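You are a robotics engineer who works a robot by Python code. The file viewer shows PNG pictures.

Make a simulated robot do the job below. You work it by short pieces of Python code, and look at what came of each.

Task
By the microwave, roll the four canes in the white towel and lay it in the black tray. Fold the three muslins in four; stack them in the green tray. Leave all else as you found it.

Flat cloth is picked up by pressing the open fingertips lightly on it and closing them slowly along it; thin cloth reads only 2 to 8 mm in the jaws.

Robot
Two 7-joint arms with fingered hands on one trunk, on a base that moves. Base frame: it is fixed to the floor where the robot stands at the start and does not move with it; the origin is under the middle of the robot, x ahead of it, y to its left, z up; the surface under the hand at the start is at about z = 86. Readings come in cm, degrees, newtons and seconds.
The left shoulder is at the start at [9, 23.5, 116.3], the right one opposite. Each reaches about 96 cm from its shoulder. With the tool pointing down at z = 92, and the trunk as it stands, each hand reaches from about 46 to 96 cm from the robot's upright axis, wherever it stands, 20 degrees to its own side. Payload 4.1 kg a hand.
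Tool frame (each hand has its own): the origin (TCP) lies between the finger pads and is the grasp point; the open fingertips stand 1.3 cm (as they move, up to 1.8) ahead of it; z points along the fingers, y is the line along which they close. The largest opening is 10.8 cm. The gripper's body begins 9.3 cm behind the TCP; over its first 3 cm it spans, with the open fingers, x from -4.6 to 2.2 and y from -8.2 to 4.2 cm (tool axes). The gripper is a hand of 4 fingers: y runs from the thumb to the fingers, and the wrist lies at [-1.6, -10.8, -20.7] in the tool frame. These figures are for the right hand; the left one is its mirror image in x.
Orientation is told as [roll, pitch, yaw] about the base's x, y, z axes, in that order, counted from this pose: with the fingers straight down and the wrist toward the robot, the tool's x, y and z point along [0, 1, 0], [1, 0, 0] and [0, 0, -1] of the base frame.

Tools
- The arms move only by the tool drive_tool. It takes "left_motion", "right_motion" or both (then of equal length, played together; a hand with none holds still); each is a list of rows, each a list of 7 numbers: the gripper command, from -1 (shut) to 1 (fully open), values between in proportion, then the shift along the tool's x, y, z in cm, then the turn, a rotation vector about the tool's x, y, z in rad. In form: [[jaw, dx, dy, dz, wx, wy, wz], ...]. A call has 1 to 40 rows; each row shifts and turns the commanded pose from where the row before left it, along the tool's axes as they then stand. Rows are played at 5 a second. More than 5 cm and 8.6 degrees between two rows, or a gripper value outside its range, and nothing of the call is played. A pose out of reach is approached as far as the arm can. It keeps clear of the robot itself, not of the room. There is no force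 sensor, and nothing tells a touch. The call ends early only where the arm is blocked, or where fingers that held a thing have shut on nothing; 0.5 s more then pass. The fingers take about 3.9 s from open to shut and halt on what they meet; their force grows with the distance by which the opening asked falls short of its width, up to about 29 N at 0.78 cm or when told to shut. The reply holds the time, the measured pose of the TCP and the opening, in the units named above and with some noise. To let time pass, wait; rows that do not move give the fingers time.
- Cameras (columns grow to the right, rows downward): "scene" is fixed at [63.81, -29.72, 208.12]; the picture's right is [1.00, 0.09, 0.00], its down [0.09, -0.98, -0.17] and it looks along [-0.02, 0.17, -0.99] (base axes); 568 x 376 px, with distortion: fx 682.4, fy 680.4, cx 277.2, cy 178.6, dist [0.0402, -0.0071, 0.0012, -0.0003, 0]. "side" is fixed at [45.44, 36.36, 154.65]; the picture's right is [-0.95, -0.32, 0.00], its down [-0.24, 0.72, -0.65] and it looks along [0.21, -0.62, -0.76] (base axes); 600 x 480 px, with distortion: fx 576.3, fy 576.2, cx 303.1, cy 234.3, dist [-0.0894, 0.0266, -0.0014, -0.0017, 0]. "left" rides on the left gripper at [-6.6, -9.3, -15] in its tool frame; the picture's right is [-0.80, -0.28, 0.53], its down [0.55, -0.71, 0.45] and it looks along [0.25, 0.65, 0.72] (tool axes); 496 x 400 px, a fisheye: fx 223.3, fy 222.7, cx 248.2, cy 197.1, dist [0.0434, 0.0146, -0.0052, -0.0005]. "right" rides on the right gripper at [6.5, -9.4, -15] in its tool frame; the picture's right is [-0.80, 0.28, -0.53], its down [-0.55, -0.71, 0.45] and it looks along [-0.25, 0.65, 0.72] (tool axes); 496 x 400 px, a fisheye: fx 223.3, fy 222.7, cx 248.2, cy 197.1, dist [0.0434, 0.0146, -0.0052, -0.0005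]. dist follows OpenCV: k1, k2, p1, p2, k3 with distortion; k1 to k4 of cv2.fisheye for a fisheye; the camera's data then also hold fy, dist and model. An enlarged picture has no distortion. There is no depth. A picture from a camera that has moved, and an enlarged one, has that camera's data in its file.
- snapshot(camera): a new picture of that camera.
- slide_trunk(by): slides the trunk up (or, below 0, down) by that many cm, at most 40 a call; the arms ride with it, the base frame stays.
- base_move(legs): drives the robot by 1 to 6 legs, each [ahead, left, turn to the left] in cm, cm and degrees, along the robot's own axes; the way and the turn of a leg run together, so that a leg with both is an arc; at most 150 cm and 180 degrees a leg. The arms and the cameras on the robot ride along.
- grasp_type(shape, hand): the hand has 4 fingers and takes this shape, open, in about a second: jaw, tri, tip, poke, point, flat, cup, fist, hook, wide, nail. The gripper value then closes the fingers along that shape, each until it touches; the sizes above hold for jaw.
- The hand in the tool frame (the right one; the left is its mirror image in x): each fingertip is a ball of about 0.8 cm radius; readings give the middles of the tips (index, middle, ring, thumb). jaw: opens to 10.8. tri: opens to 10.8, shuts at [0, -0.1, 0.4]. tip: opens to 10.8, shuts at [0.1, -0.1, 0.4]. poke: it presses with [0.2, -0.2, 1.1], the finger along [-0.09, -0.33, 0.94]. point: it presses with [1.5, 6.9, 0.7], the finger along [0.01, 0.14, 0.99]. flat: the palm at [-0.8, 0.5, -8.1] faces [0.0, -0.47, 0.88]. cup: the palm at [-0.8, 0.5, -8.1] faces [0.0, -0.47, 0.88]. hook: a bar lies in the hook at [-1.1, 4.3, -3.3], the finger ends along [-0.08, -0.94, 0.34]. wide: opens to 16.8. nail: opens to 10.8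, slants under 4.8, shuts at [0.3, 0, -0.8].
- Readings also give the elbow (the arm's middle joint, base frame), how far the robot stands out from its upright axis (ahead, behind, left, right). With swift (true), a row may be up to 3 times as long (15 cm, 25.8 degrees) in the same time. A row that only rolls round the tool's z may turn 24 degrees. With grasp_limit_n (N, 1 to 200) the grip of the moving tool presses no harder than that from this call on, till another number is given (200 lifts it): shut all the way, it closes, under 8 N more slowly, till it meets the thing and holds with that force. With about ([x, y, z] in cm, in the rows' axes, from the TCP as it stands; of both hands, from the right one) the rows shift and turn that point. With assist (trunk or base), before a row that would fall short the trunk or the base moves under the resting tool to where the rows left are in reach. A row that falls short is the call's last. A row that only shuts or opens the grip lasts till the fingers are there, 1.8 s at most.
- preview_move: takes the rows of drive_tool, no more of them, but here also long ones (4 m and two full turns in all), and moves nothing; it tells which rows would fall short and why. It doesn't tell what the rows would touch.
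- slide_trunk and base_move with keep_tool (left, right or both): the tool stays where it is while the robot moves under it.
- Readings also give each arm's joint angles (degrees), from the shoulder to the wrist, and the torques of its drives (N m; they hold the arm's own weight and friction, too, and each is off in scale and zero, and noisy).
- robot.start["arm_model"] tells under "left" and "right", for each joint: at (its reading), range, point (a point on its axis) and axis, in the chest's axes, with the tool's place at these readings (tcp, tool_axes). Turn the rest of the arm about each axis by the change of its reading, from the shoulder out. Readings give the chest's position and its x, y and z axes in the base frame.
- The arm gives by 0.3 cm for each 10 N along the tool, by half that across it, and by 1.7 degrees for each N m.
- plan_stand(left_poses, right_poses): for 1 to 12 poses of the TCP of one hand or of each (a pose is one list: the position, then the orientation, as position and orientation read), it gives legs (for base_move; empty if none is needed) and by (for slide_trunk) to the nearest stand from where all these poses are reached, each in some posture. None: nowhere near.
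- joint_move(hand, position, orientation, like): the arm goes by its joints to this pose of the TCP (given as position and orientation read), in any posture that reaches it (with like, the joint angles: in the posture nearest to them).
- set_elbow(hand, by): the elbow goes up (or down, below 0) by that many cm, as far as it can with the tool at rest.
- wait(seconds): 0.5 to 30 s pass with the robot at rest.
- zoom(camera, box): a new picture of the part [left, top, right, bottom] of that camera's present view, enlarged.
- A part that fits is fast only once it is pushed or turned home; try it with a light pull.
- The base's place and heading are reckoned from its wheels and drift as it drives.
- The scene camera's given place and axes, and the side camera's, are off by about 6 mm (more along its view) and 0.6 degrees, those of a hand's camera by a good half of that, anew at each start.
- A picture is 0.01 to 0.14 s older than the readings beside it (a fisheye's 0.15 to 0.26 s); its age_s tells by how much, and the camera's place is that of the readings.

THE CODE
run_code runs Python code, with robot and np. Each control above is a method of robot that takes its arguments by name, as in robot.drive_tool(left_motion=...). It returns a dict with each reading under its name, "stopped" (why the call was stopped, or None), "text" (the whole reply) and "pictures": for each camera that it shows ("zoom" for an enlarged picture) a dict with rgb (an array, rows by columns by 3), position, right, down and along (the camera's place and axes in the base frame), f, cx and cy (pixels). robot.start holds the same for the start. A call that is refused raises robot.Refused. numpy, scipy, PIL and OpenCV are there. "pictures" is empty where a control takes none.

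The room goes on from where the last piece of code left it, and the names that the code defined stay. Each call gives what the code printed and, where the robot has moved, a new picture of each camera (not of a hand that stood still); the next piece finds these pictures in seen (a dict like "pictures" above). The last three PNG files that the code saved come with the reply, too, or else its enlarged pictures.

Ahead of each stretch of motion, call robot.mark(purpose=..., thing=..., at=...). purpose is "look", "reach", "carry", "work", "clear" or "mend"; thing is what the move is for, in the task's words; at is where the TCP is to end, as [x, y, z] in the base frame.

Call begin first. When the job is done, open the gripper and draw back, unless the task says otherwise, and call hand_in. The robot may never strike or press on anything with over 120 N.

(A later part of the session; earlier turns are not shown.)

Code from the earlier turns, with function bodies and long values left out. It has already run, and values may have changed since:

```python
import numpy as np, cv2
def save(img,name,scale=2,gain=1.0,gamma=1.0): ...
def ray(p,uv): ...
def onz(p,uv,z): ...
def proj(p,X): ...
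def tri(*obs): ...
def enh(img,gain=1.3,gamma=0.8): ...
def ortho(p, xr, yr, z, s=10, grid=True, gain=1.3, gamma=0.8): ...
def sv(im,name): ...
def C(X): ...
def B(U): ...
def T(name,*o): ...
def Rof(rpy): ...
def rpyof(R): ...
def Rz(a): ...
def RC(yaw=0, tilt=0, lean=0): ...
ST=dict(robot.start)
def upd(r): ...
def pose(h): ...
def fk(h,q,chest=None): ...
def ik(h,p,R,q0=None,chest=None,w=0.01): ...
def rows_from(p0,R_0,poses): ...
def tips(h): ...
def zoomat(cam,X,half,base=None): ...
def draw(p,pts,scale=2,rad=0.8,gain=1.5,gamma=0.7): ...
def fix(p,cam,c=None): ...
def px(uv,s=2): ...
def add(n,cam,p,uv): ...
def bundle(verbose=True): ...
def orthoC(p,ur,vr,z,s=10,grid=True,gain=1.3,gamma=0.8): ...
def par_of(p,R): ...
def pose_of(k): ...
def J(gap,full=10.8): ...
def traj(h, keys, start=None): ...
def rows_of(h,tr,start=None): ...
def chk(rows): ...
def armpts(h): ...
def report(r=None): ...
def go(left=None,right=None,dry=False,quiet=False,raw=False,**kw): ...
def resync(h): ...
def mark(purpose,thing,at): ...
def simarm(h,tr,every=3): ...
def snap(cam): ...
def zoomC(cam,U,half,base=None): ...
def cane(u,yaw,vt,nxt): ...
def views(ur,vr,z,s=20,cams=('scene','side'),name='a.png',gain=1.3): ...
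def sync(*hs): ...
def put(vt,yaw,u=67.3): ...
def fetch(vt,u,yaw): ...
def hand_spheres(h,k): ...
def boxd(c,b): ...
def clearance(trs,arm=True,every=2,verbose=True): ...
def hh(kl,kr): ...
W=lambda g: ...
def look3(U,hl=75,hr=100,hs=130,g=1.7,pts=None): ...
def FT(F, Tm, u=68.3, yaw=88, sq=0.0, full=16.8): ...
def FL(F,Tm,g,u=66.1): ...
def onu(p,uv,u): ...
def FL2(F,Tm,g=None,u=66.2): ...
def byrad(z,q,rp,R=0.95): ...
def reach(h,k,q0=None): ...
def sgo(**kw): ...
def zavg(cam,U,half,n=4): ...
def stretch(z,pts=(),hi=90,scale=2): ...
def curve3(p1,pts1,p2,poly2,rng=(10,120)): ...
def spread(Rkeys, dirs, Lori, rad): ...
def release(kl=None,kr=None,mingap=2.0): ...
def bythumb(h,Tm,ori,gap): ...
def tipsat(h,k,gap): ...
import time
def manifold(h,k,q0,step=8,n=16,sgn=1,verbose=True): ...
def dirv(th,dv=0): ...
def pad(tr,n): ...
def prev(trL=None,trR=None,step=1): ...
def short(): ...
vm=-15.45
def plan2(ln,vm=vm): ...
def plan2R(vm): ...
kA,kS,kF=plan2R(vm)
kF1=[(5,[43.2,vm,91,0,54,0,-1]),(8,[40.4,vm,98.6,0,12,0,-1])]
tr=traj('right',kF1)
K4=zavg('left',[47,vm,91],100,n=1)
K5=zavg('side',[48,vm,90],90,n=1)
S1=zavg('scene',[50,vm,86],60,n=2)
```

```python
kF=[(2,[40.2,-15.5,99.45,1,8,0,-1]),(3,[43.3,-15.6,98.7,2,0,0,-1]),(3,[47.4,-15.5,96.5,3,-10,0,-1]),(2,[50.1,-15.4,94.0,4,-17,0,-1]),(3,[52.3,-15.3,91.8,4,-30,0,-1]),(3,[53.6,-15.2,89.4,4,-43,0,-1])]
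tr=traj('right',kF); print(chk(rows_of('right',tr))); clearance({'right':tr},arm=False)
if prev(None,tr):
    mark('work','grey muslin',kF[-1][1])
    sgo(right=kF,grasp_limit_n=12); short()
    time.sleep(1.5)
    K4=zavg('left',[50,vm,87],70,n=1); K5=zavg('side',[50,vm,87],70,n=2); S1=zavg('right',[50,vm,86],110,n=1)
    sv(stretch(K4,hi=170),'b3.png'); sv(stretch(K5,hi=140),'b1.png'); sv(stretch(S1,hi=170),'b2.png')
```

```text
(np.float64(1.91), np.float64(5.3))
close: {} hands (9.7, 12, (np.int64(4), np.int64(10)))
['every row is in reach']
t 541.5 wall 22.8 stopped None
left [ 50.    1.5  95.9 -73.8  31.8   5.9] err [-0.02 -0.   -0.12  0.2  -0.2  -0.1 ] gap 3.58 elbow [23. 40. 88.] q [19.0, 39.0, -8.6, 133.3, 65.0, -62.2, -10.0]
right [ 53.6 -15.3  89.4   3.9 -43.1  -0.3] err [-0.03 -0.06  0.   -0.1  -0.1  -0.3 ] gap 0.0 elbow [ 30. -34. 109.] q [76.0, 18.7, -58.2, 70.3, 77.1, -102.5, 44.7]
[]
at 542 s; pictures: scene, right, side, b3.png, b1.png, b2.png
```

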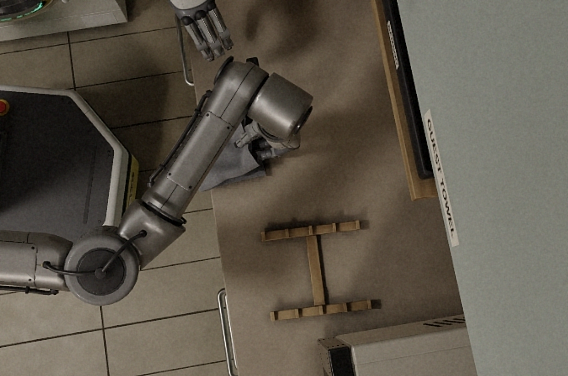

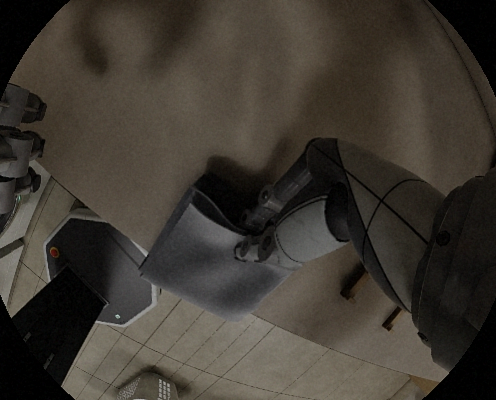

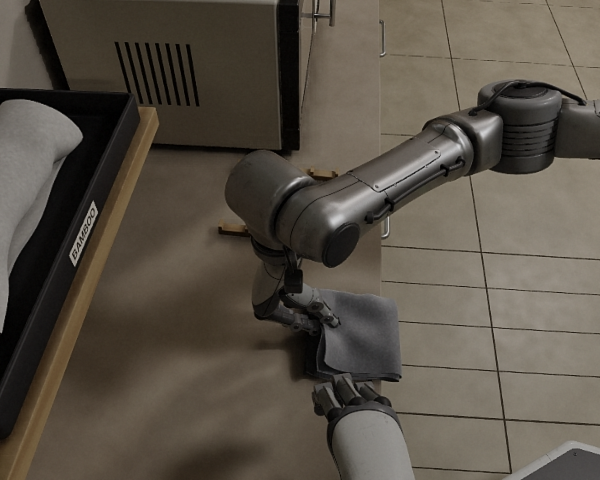

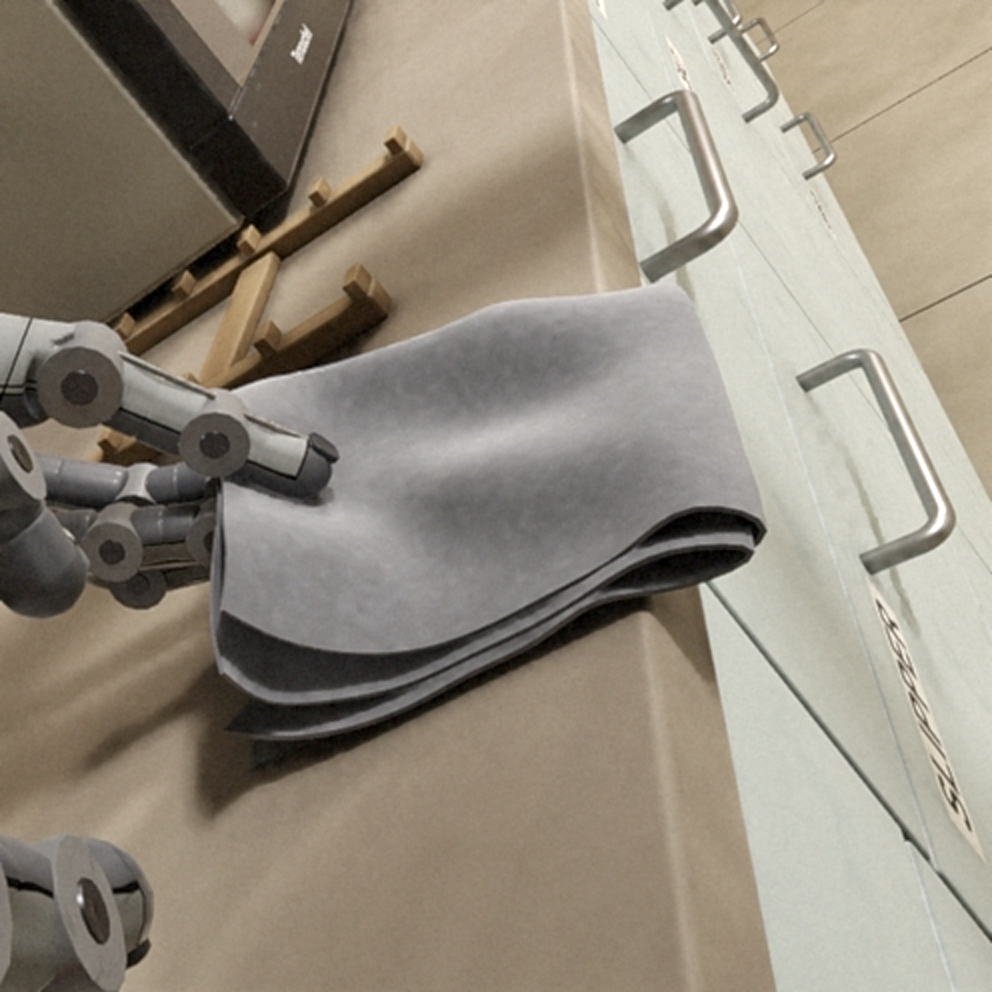

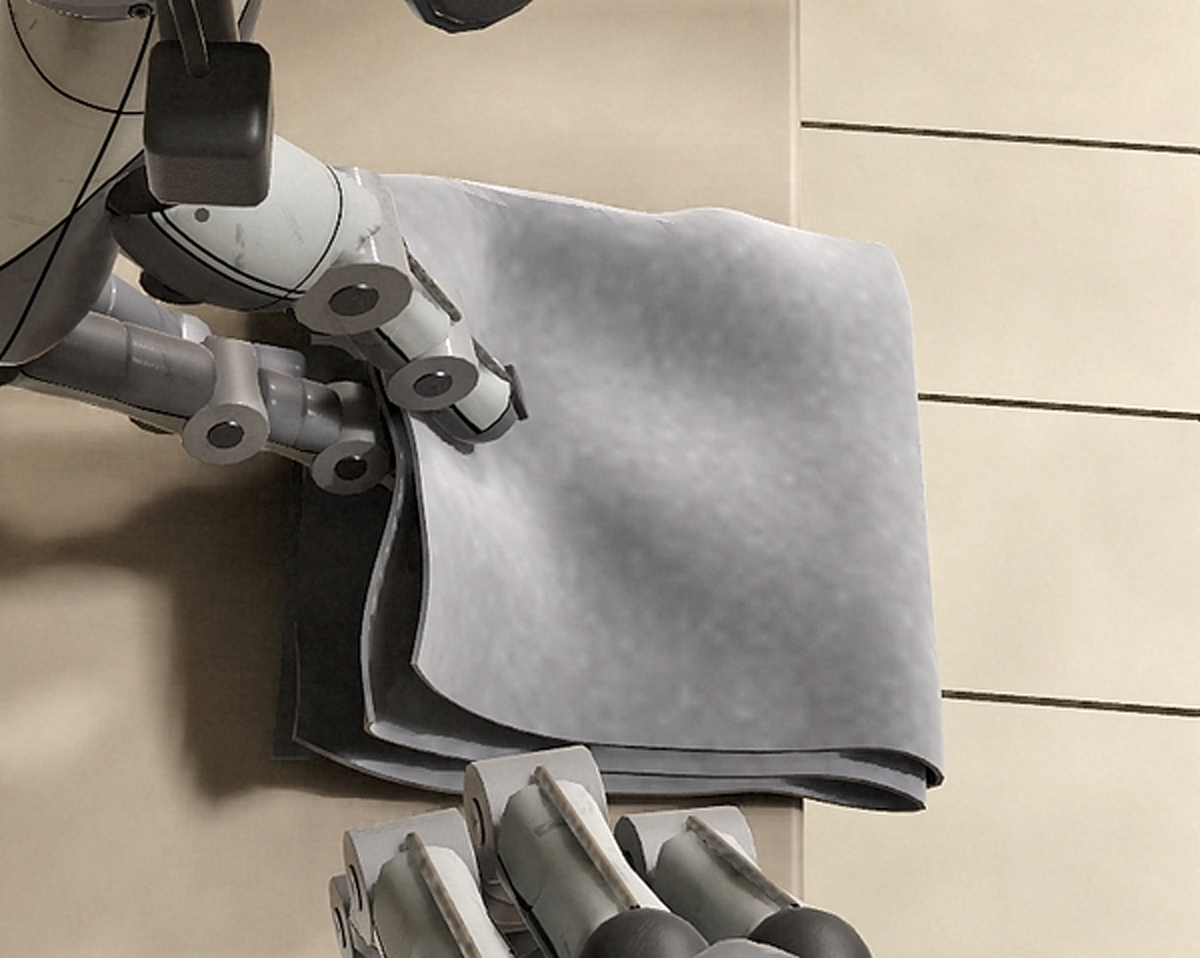

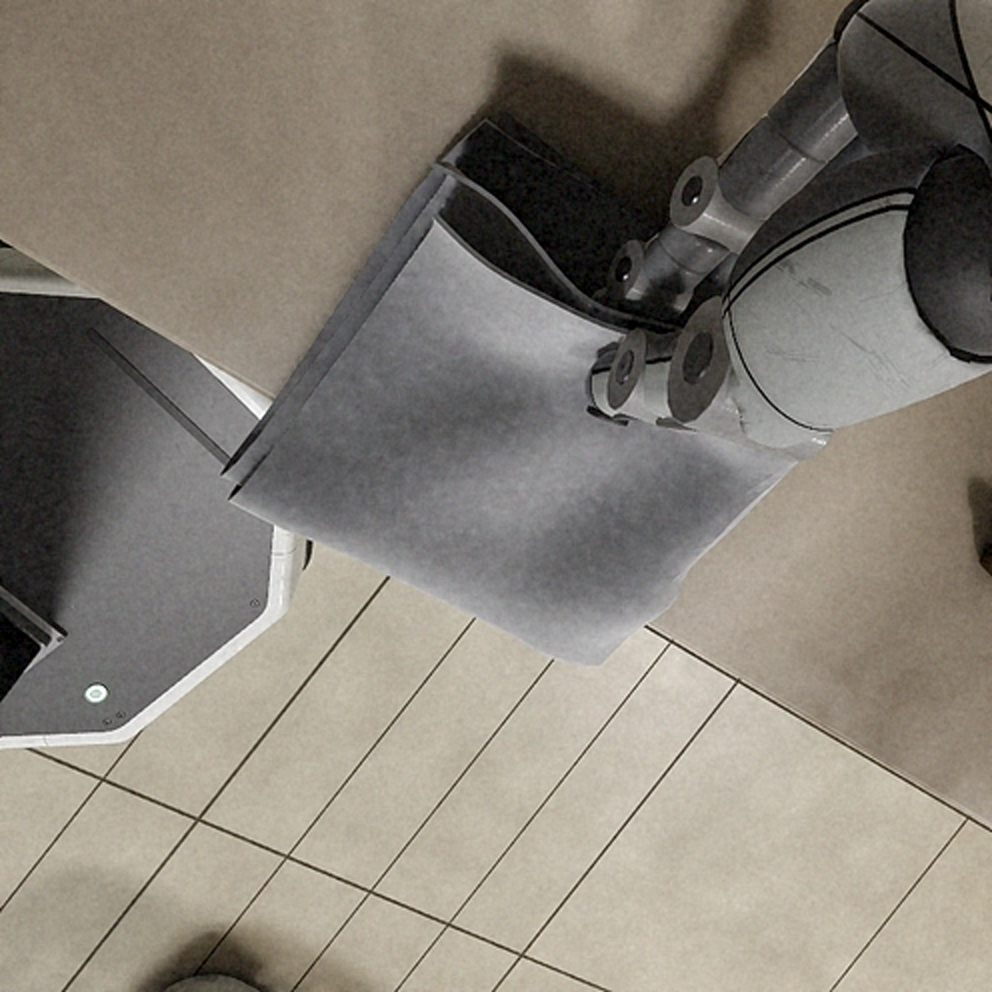

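```python
T('low1',(K5,px((272,758))),(K4,px((249,769))))
T('low2',(K5,px((294,738))),(K4,px((225,731))),(S1,px((488,119))))
T('inner',(K5,px((367,728))),(K4,px((219,672))),(S1,px((437,165))))
T('outer',(K5,px((413,664))),(K4,px((220,607))),(S1,px((434,217))))
T('spineL',(K5,px((943,778))),(K4,px((767,531))),(S1,px((229,501))))
T('spineR',(K5,px((886,245))),(K4,px((680,283))),(S1,px((600,665))))
print(C(tips('right')).round(1))
```

```text
low1 [56.6   4.22 85.99] ctr [55.99 -9.31 85.99] [0.12, 0.12]
low2 [56.1   4.38 87.44] ctr [55.54 -9.03 87.44] [0.13, 0.15, 0.02]
inner [54.62  4.46 89.19] ctr [54.12 -8.6  89.19] [0.22, 0.13, 0.1]
outer [54.02  3.63 90.36] ctr [53.34 -9.27 90.36] [0.15, 0.11, 0.04]
spineL [44.19  0.52 86.03] ctr [43.06 -9.96 86.03] [0.11, 0.05, 0.09]
spineR [ 47.96 -11.46  85.64] ctr [ 43.88 -22.49  85.64] [0.21, 0.22, 0.05]
[[ 53.5 -14.4  88.7]
 [ 53.7 -16.2  88.5]
 [ 53.8 -18.1  89.5]
 [ 52.4 -15.3  89.8]]
at 542 s; pictures: none, as the robot has not moved
```

```python
sgo(right=[(2,[54.4,-15.2,89.2,4,-45,0,-1])],grasp_limit_n=12,quiet=True)
mark('clear','grey muslin',[59.5,-15.5,95])
release(kr=[(2,[54.9,-15.2,89.7,4,-45,0,J(1.8)]),(2,[56.0,-15.1,90.3,4,-45,0,J(2.6)])],mingap=1.2)
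print(ST['right_finger_gap'])
if ST['right_finger_gap']>1.2:
    sgo(right=[(3,[58.2,-15.0,91.3,4,-43,0,J(2.8)]),(3,[59.8,-16,95,8,-35,0,J(3.2)])]); short()
time.sleep(1.5)
K4=zavg('left',[50,vm,87],70,n=1); K5=zavg('side',[50,vm,87],70,n=2); S1=zavg('right',[50,vm,86],90,n=1)
sv(stretch(K4,hi=170),'b3.png'); sv(stretch(K5,hi=140),'b1.png'); sv(stretch(S1,hi=170),'b2.png')
```

```text
{'right': 2.64}
2.64
t 546.0 wall 7.0 stopped None
left [ 50.    1.5  95.9 -73.8  31.8   5.8] err [-0.01  0.02 -0.13  0.2  -0.2  -0.2 ] gap 3.58 elbow [23. 40. 88.] q [19.0, 39.0, -8.6, 133.3, 65.1, -62.2, -10.0]
right [ 59.8 -16.1  95.    7.8 -35.1  -0.3] err [-0.01 -0.08 -0.02 -0.2  -0.1  -0.3 ] gap 3.17 elbow [ 32. -32. 114.] q [83.4, 16.4, -57.0, 58.6, 74.6, -98.2, 33.5]
[]
at 546 s; pictures: scene, right, side, b3.png, b1.png, b2.png
```

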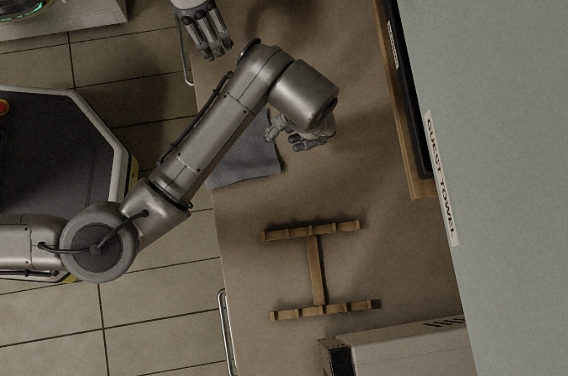

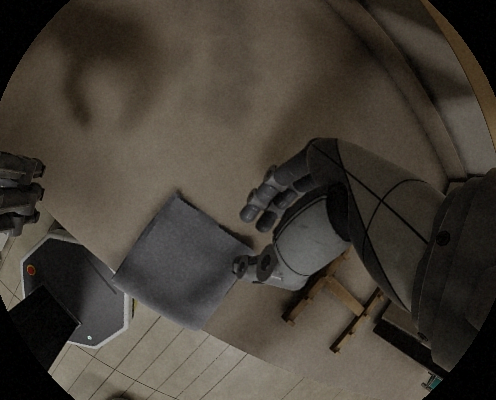

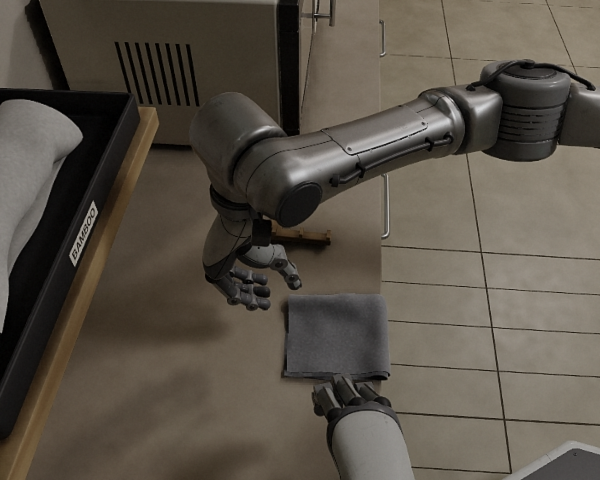

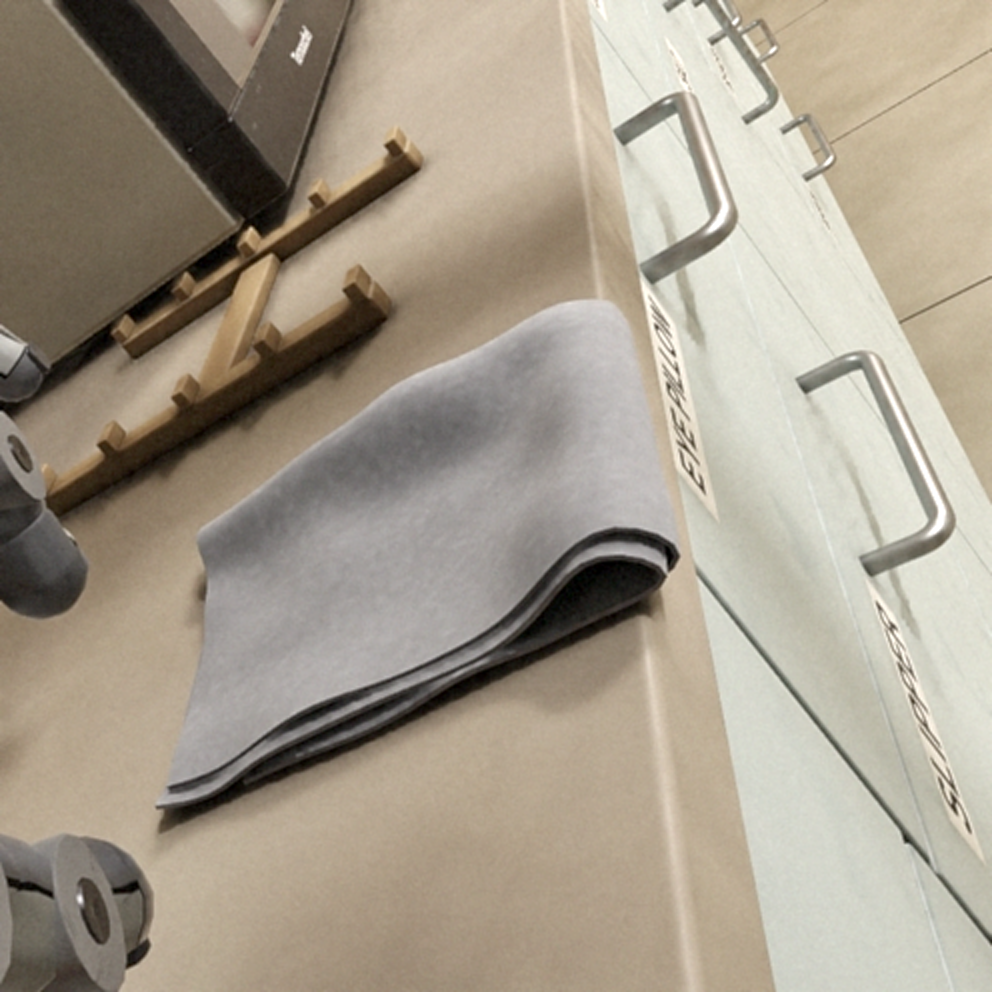

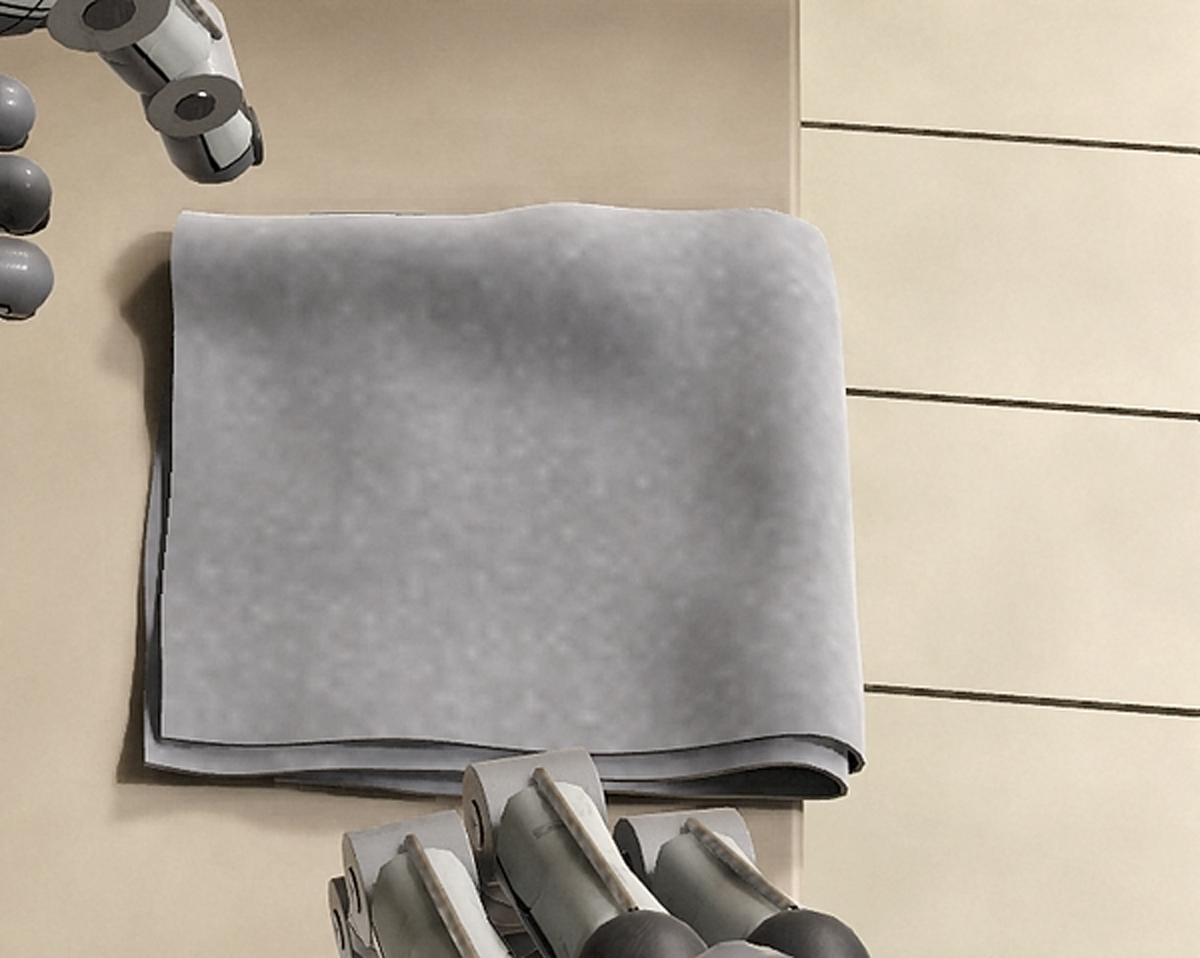

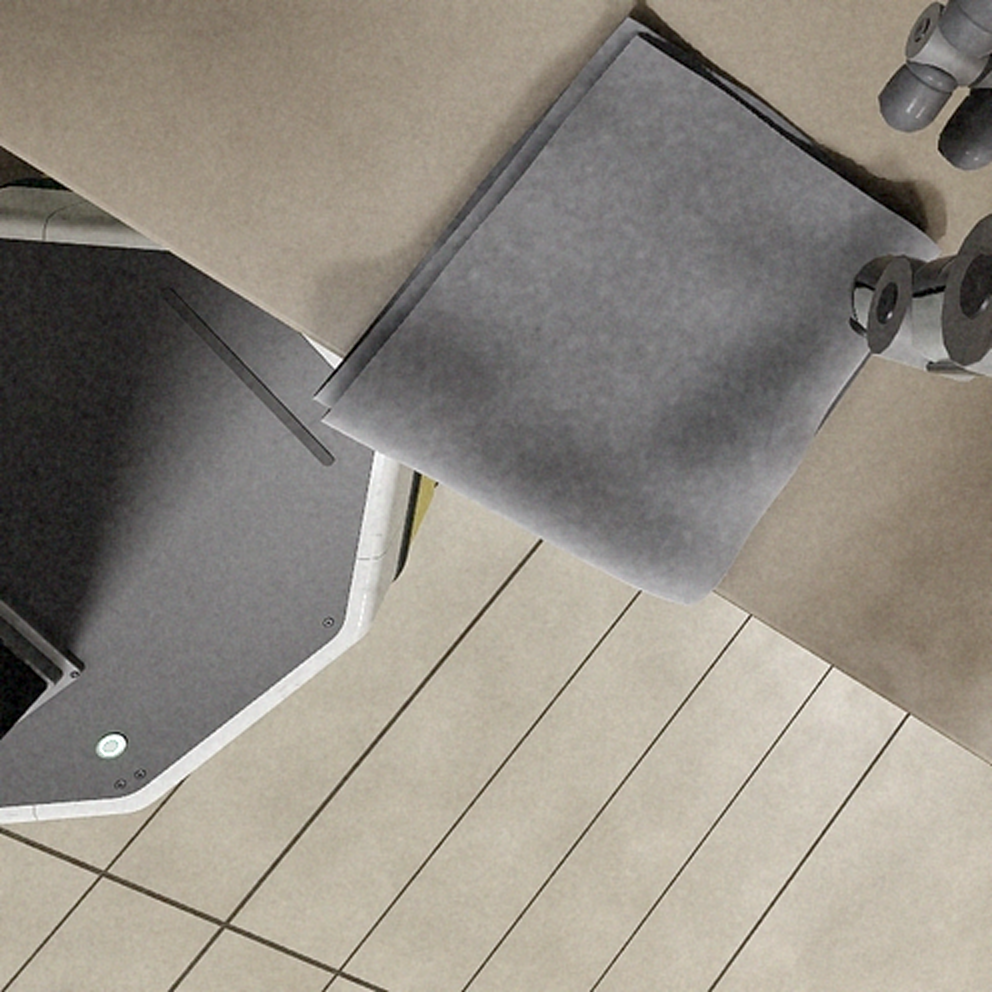

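```python
T('top4 corner',(K5,px((162,738))),(K4,px((168,787))),(S1,px((637,37))))
T('top3 corner',(K5,px((145,763))),(K4,px((156,805))),(S1,px((629,16))))
T('low1 corner',(K5,px((275,782))),(K4,px((246,780))))
T('spineL',(K5,px((865,765))),(K4,px((680,555))),(S1,px((321,420))))
T('far right',(K5,px((181,211))),(K4,px((198,531))))
print('top layer left edge'); curve3(K5,[(260,742),(380,738),(470,742),(650,750),(720,744),(780,736),(820,738),(850,748)],K4,[(168,787),(215,770),(260,740),(300,712),(370,692),(450,655),(510,610),(550,568),(590,535),(620,528),(660,535),(680,555)],rng=(60,90))
print('layer 3 left edge'); curve3(K5,[(250,770),(380,762),(660,780),(730,772),(790,762),(830,770),(846,790)],K4,[(156,805),(200,800),(250,765),(310,728),(380,703),(460,665),(520,630),(560,585),(595,562),(630,558),(660,570),(667,580)],rng=(60,90))
for q in [(835,300),(848,450),(857,600)]: print(q,C(onz(K5,px(q),86.9)).round(2))
```

```text
top4 corner [58.62  4.85 86.58] ctr [58.1  -9.17 86.58] [0.1, 0.06, 0.05]
top3 corner [58.76  5.45 86.59] ctr [58.38 -8.62 86.59] [0.08, 0.1, 0.03]
low1 corner [56.37  4.73 86.1 ] ctr [55.89 -8.76 86.1 ] [0.12, 0.12]
spineL [45.68  1.02 86.44] ctr [44.62 -9.83 86.44] [0.1, 0.07, 0.09]
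far right [62.39 -6.12 87.25] ctr [ 59.17 -20.72  87.25] [0.14, 0.14]
top layer left edge
(260, 742) [56.3 -9.2 86.5] px err 0.2
(380, 738) [54.  -9.4 86.9] px err 0.2
(470, 742) [52.3 -9.6 86.5] px err 0.3
(650, 750) [48.8 -9.6 86.8] px err 0.3
(720, 744) [47.5 -9.7 87.2] px err 0.4
(780, 736) [46.4 -9.8 87.5] px err 0.4
(820, 738) [45.7 -9.7 87.7] px err 0.2
(850, 748) [45.1 -9.6 87.7] px err 0.2
layer 3 left edge
(250, 770) [56.4 -8.7 86.4] px err 0.4
(380, 762) [54.  -9.  86.6] px err 0.3
(660, 780) [48.6 -9.1 86.7] px err 0.2
(730, 772) [47.3 -9.2 87. ] px err 0.3
(790, 762) [46.2 -9.4 87.3] px err 0.4
(830, 770) [45.5 -9.3 87.2] px err 0.1
(846, 790) [45.2 -8.8 87.5] px err 0.1
(835, 300) [[ 45.32 -20.11  86.9 ]]
(848, 450) [[ 45.06 -16.53  86.9 ]]
(857, 600) [[ 44.9  -13.15  86.9 ]]
at 546 s; pictures: none, as the robot has not moved
```

```python
def byfinger(h,Tm,ori,gap):
    t=np.array([0,gap/2+0.8,0.42]); return list(C(B(Tm)-RC(*ori)@t))+list(ori)+[J(gap) if gap>0 else -1]
kR=[(5,[58,-23,98,40,-14,0,J(3.8)]),(7,[51,-32,97,80,22,0,J(4.3)])]
kL=[(6,[46,-5,96,-50,38,4,J(4.5)]),(7,byfinger('left',[46.0,-14.5,92.5],(-6,58,0),5.5)),(4,byfinger('left',[47.5,-15.4,89.0],(4,64,0),5.5))]
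trR=traj('right',kR); trL=traj('left',kL); print(chk(rows_of('right',trR)),chk(rows_of('left',trL)))
clearance({'left':trL,'right':pad(trR,len(trL))})
for k in trL[6:]: print(tipsat('left',k,5.5)[[1,3]].round(1).tolist())
prev(trL,trR)
```

```text
(np.float64(2.18), np.float64(10.2)) (np.float64(1.96), np.float64(7.61))
close: {} hands (14.4, 0, (np.int64(0), np.int64(10)))
[[48.3, -7.6, 97.8], [43.9, -4.3, 93.2]]
[[48.0, -8.8, 97.2], [43.4, -6.1, 92.5]]
[[47.5, -10.0, 96.5], [42.9, -8.0, 91.4]]
[[47.1, -11.1, 95.5], [42.5, -9.9, 90.2]]
[[46.6, -12.1, 94.4], [42.2, -11.6, 88.8]]
[[46.3, -13.0, 93.4], [42.1, -12.9, 87.6]]
[[46.1, -13.5, 92.5], [42.2, -13.8, 86.5]]
[[46.2, -13.8, 91.4], [42.5, -14.4, 85.4]]
[[46.7, -14.1, 90.3], [43.2, -14.8, 84.1]]
[[47.2, -14.3, 89.4], [43.9, -15.2, 83.0]]
[[47.4, -14.4, 89.0], [44.2, -15.3, 82.6]]
['every row is in reach']
at 546 s; pictures: scene, side
```

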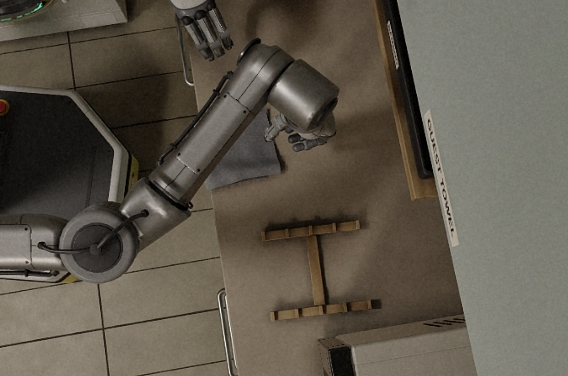

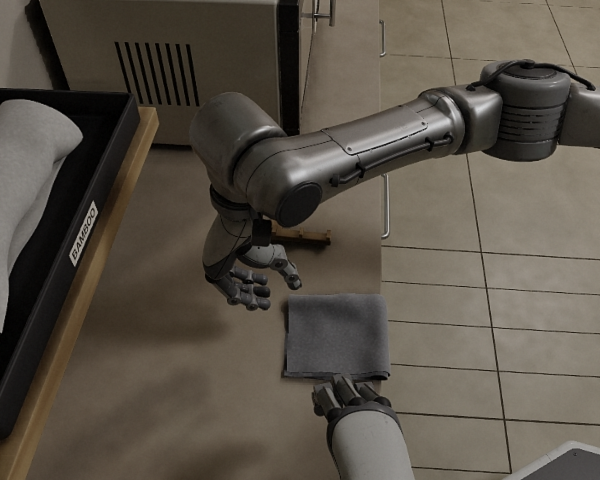

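```python
kR=[(7,[58,-23,98,40,-14,0,J(3.8)]),(9,[51,-32,97,80,22,0,J(4.3)])]
kL=[(6,[46,-5,96,-50,38,4,J(4.5)]),(7,byfinger('left',[46.0,-14.5,92.5],(-6,57,0),5.5)),(4,byfinger('left',[47.5,-15.5,89.0],(4,62,0),5.5))]
mark('reach','grey muslin packet',kL[-1][1])
sgo(left=kL,right=kR,grasp_limit_n=12); short()
print(C(tips('left')).round(2))
K4=zavg('right',[48,vm,87],55,n=2); K5=zavg('left',[47,vm,87],90,n=1); K6=zavg('side',[50,vm,87],70,n=1)
sv(stretch(K4,hi=190),'b3.png'); sv(stretch(K5,hi=170),'b1.png'); sv(stretch(K6,hi=140),'b2.png')
```

```text
t 550.4 wall 6.2 stopped None
left [ 45.5 -15.6  86.    4.   61.7   0.1] err [ 0.    0.02 -0.09 -0.   -0.3   0.1 ] gap 5.42 elbow [12. 15. 78.] q [13.2, -1.5, -54.0, 90.3, -87.3, -75.5, 83.6]
right [ 50.9 -32.1  97.1  79.8  21.6  -0.2] err [-0.08 -0.06  0.11 -0.2  -0.4  -0.2 ] gap 4.3 elbow [ 16. -54. 104.] q [52.4, 46.9, -24.6, 87.5, 113.1, -81.1, -51.9]
[]
[[ 47.56 -16.45  88.88]
 [ 47.4  -14.58  88.83]
 [ 46.96 -12.73  89.08]
 [ 44.08 -15.49  82.8 ]]
at 550 s; pictures: scene, right, left, side, b3.png, b1.png, b2.png
```

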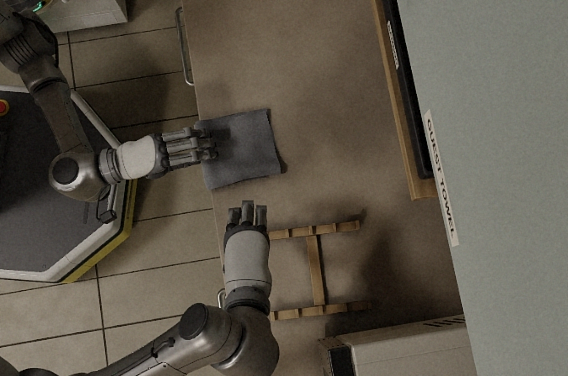

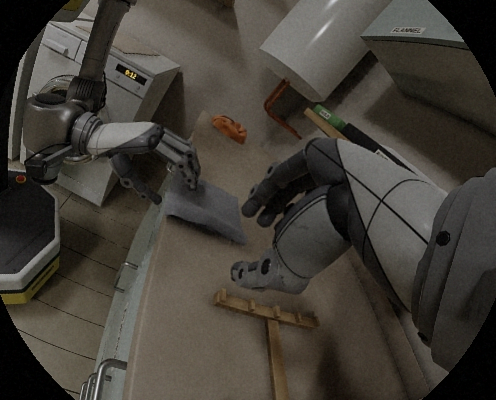

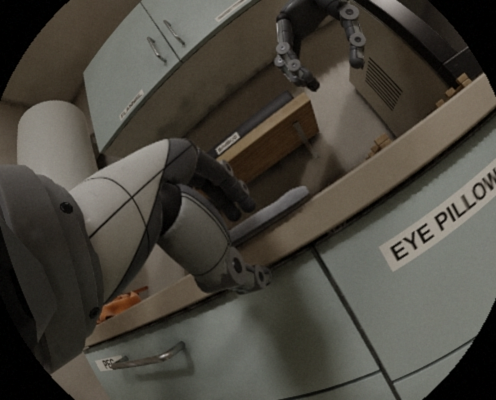

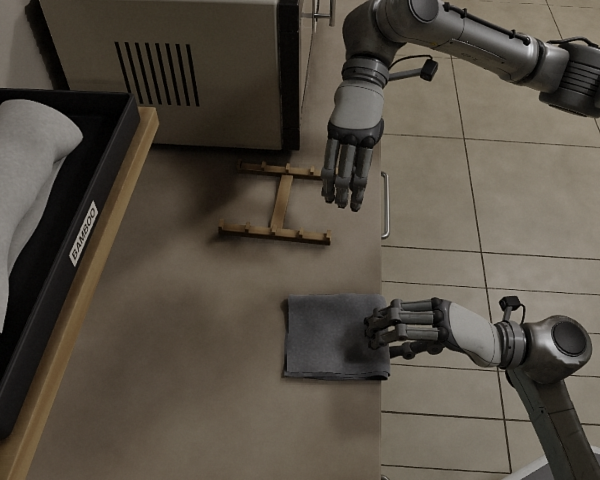

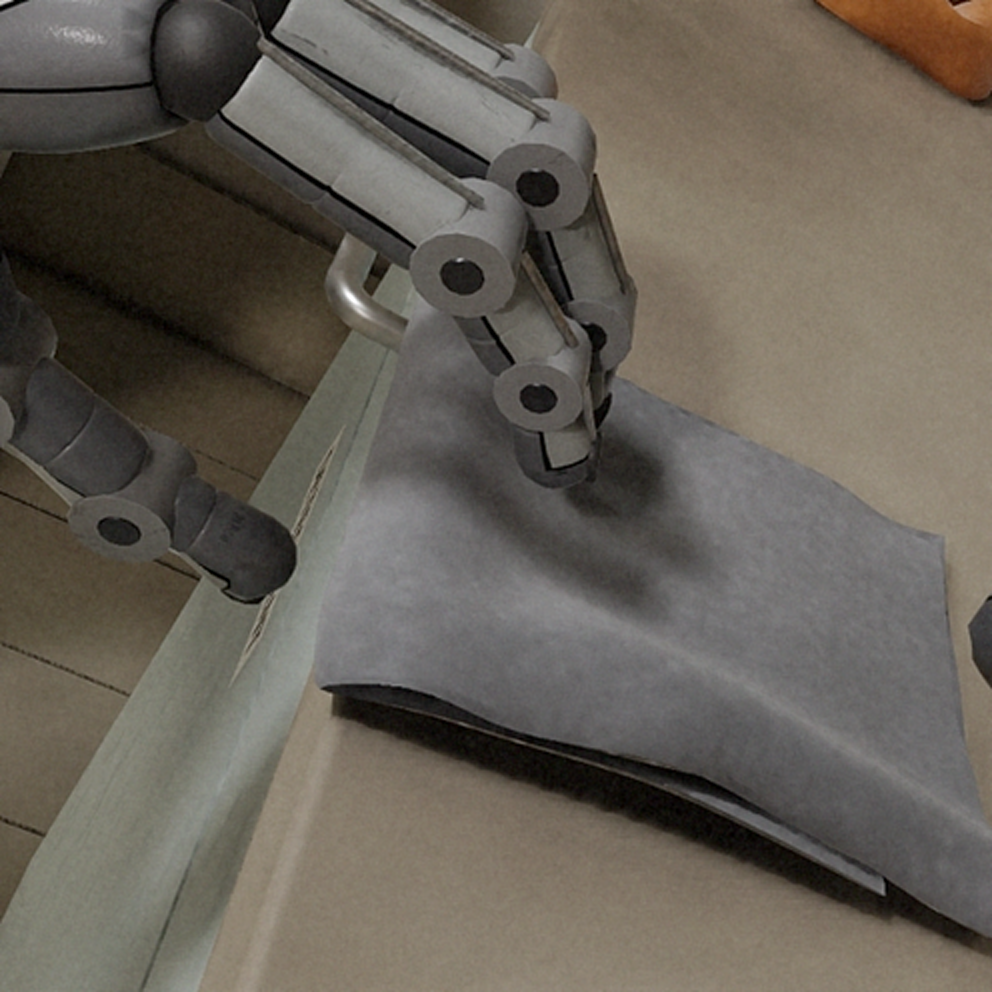

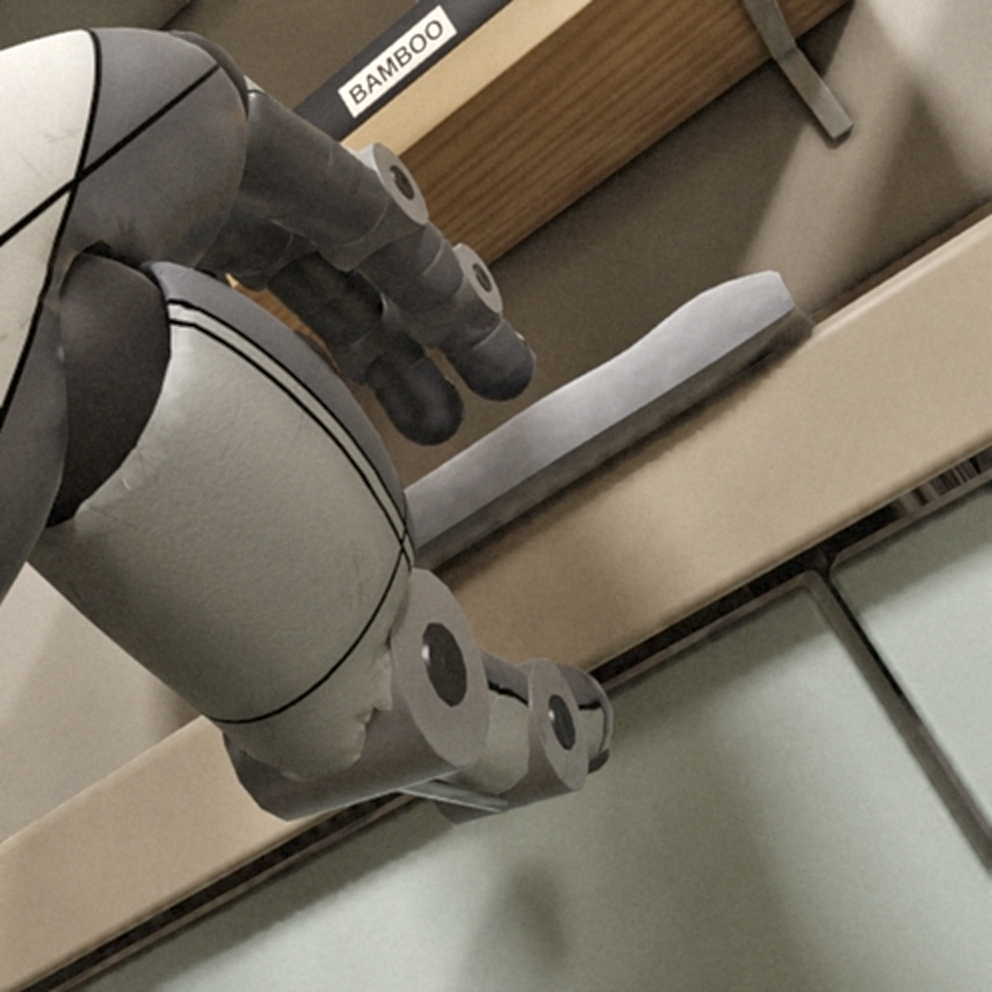

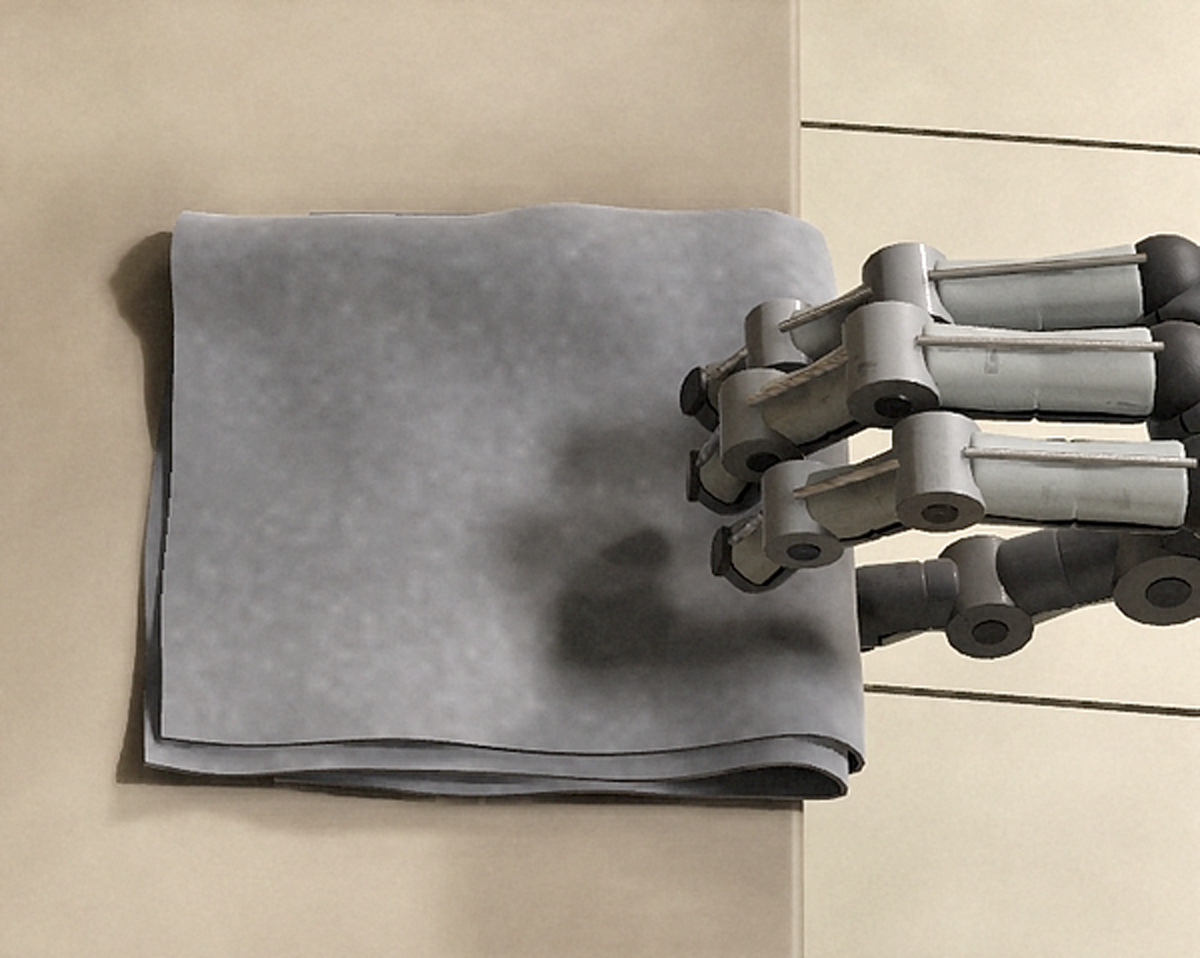

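```python
mark('mend','grey muslin top half',byfinger('left',[45.4,-15.65,87.6],(4,62,0),5.5))
sgo(left=[(3,byfinger('left',[47.8,-15.5,87.7],(4,62,0),5.5)),(4,byfinger('left',[46.5,-15.6,87.65],(4,62,0),5.5))]); short()
time.sleep(0.6)
print(C(tips('left')).round(2))
K4=zavg('right',[51,vm,87],60,n=2); K5=zavg('left',[47,vm,87],90,n=1); K6=zavg('side',[50,vm,87],70,n=1)
sv(stretch(K4,hi=190),'b3.png'); sv(stretch(K5,hi=170),'b1.png'); sv(stretch(K6,hi=140),'b2.png')
```

```text
t 552.3 wall 7.7 stopped None
left [ 44.5 -15.8  84.6   3.9  61.7   0.1] err [ 0.03 -0.02 -0.1  -0.1  -0.3   0.1 ] gap 5.42 elbow [12. 15. 78.] q [12.1, -1.5, -55.0, 89.0, -88.7, -76.1, 85.6]
right [ 50.9 -32.1  97.1  79.8  21.6  -0.2] err [-0.07 -0.12  0.07 -0.2  -0.4  -0.2 ] gap 4.3 elbow [ 16. -54. 104.] q [52.4, 46.9, -24.6, 87.5, 113.1, -81.2, -52.0]
[]
[[ 46.59 -16.59  87.52]
 [ 46.43 -14.71  87.47]
 [ 45.99 -12.87  87.72]
 [ 43.12 -15.62  81.44]]
at 552 s; pictures: scene, left, side, b3.png, b1.png, b2.png
```

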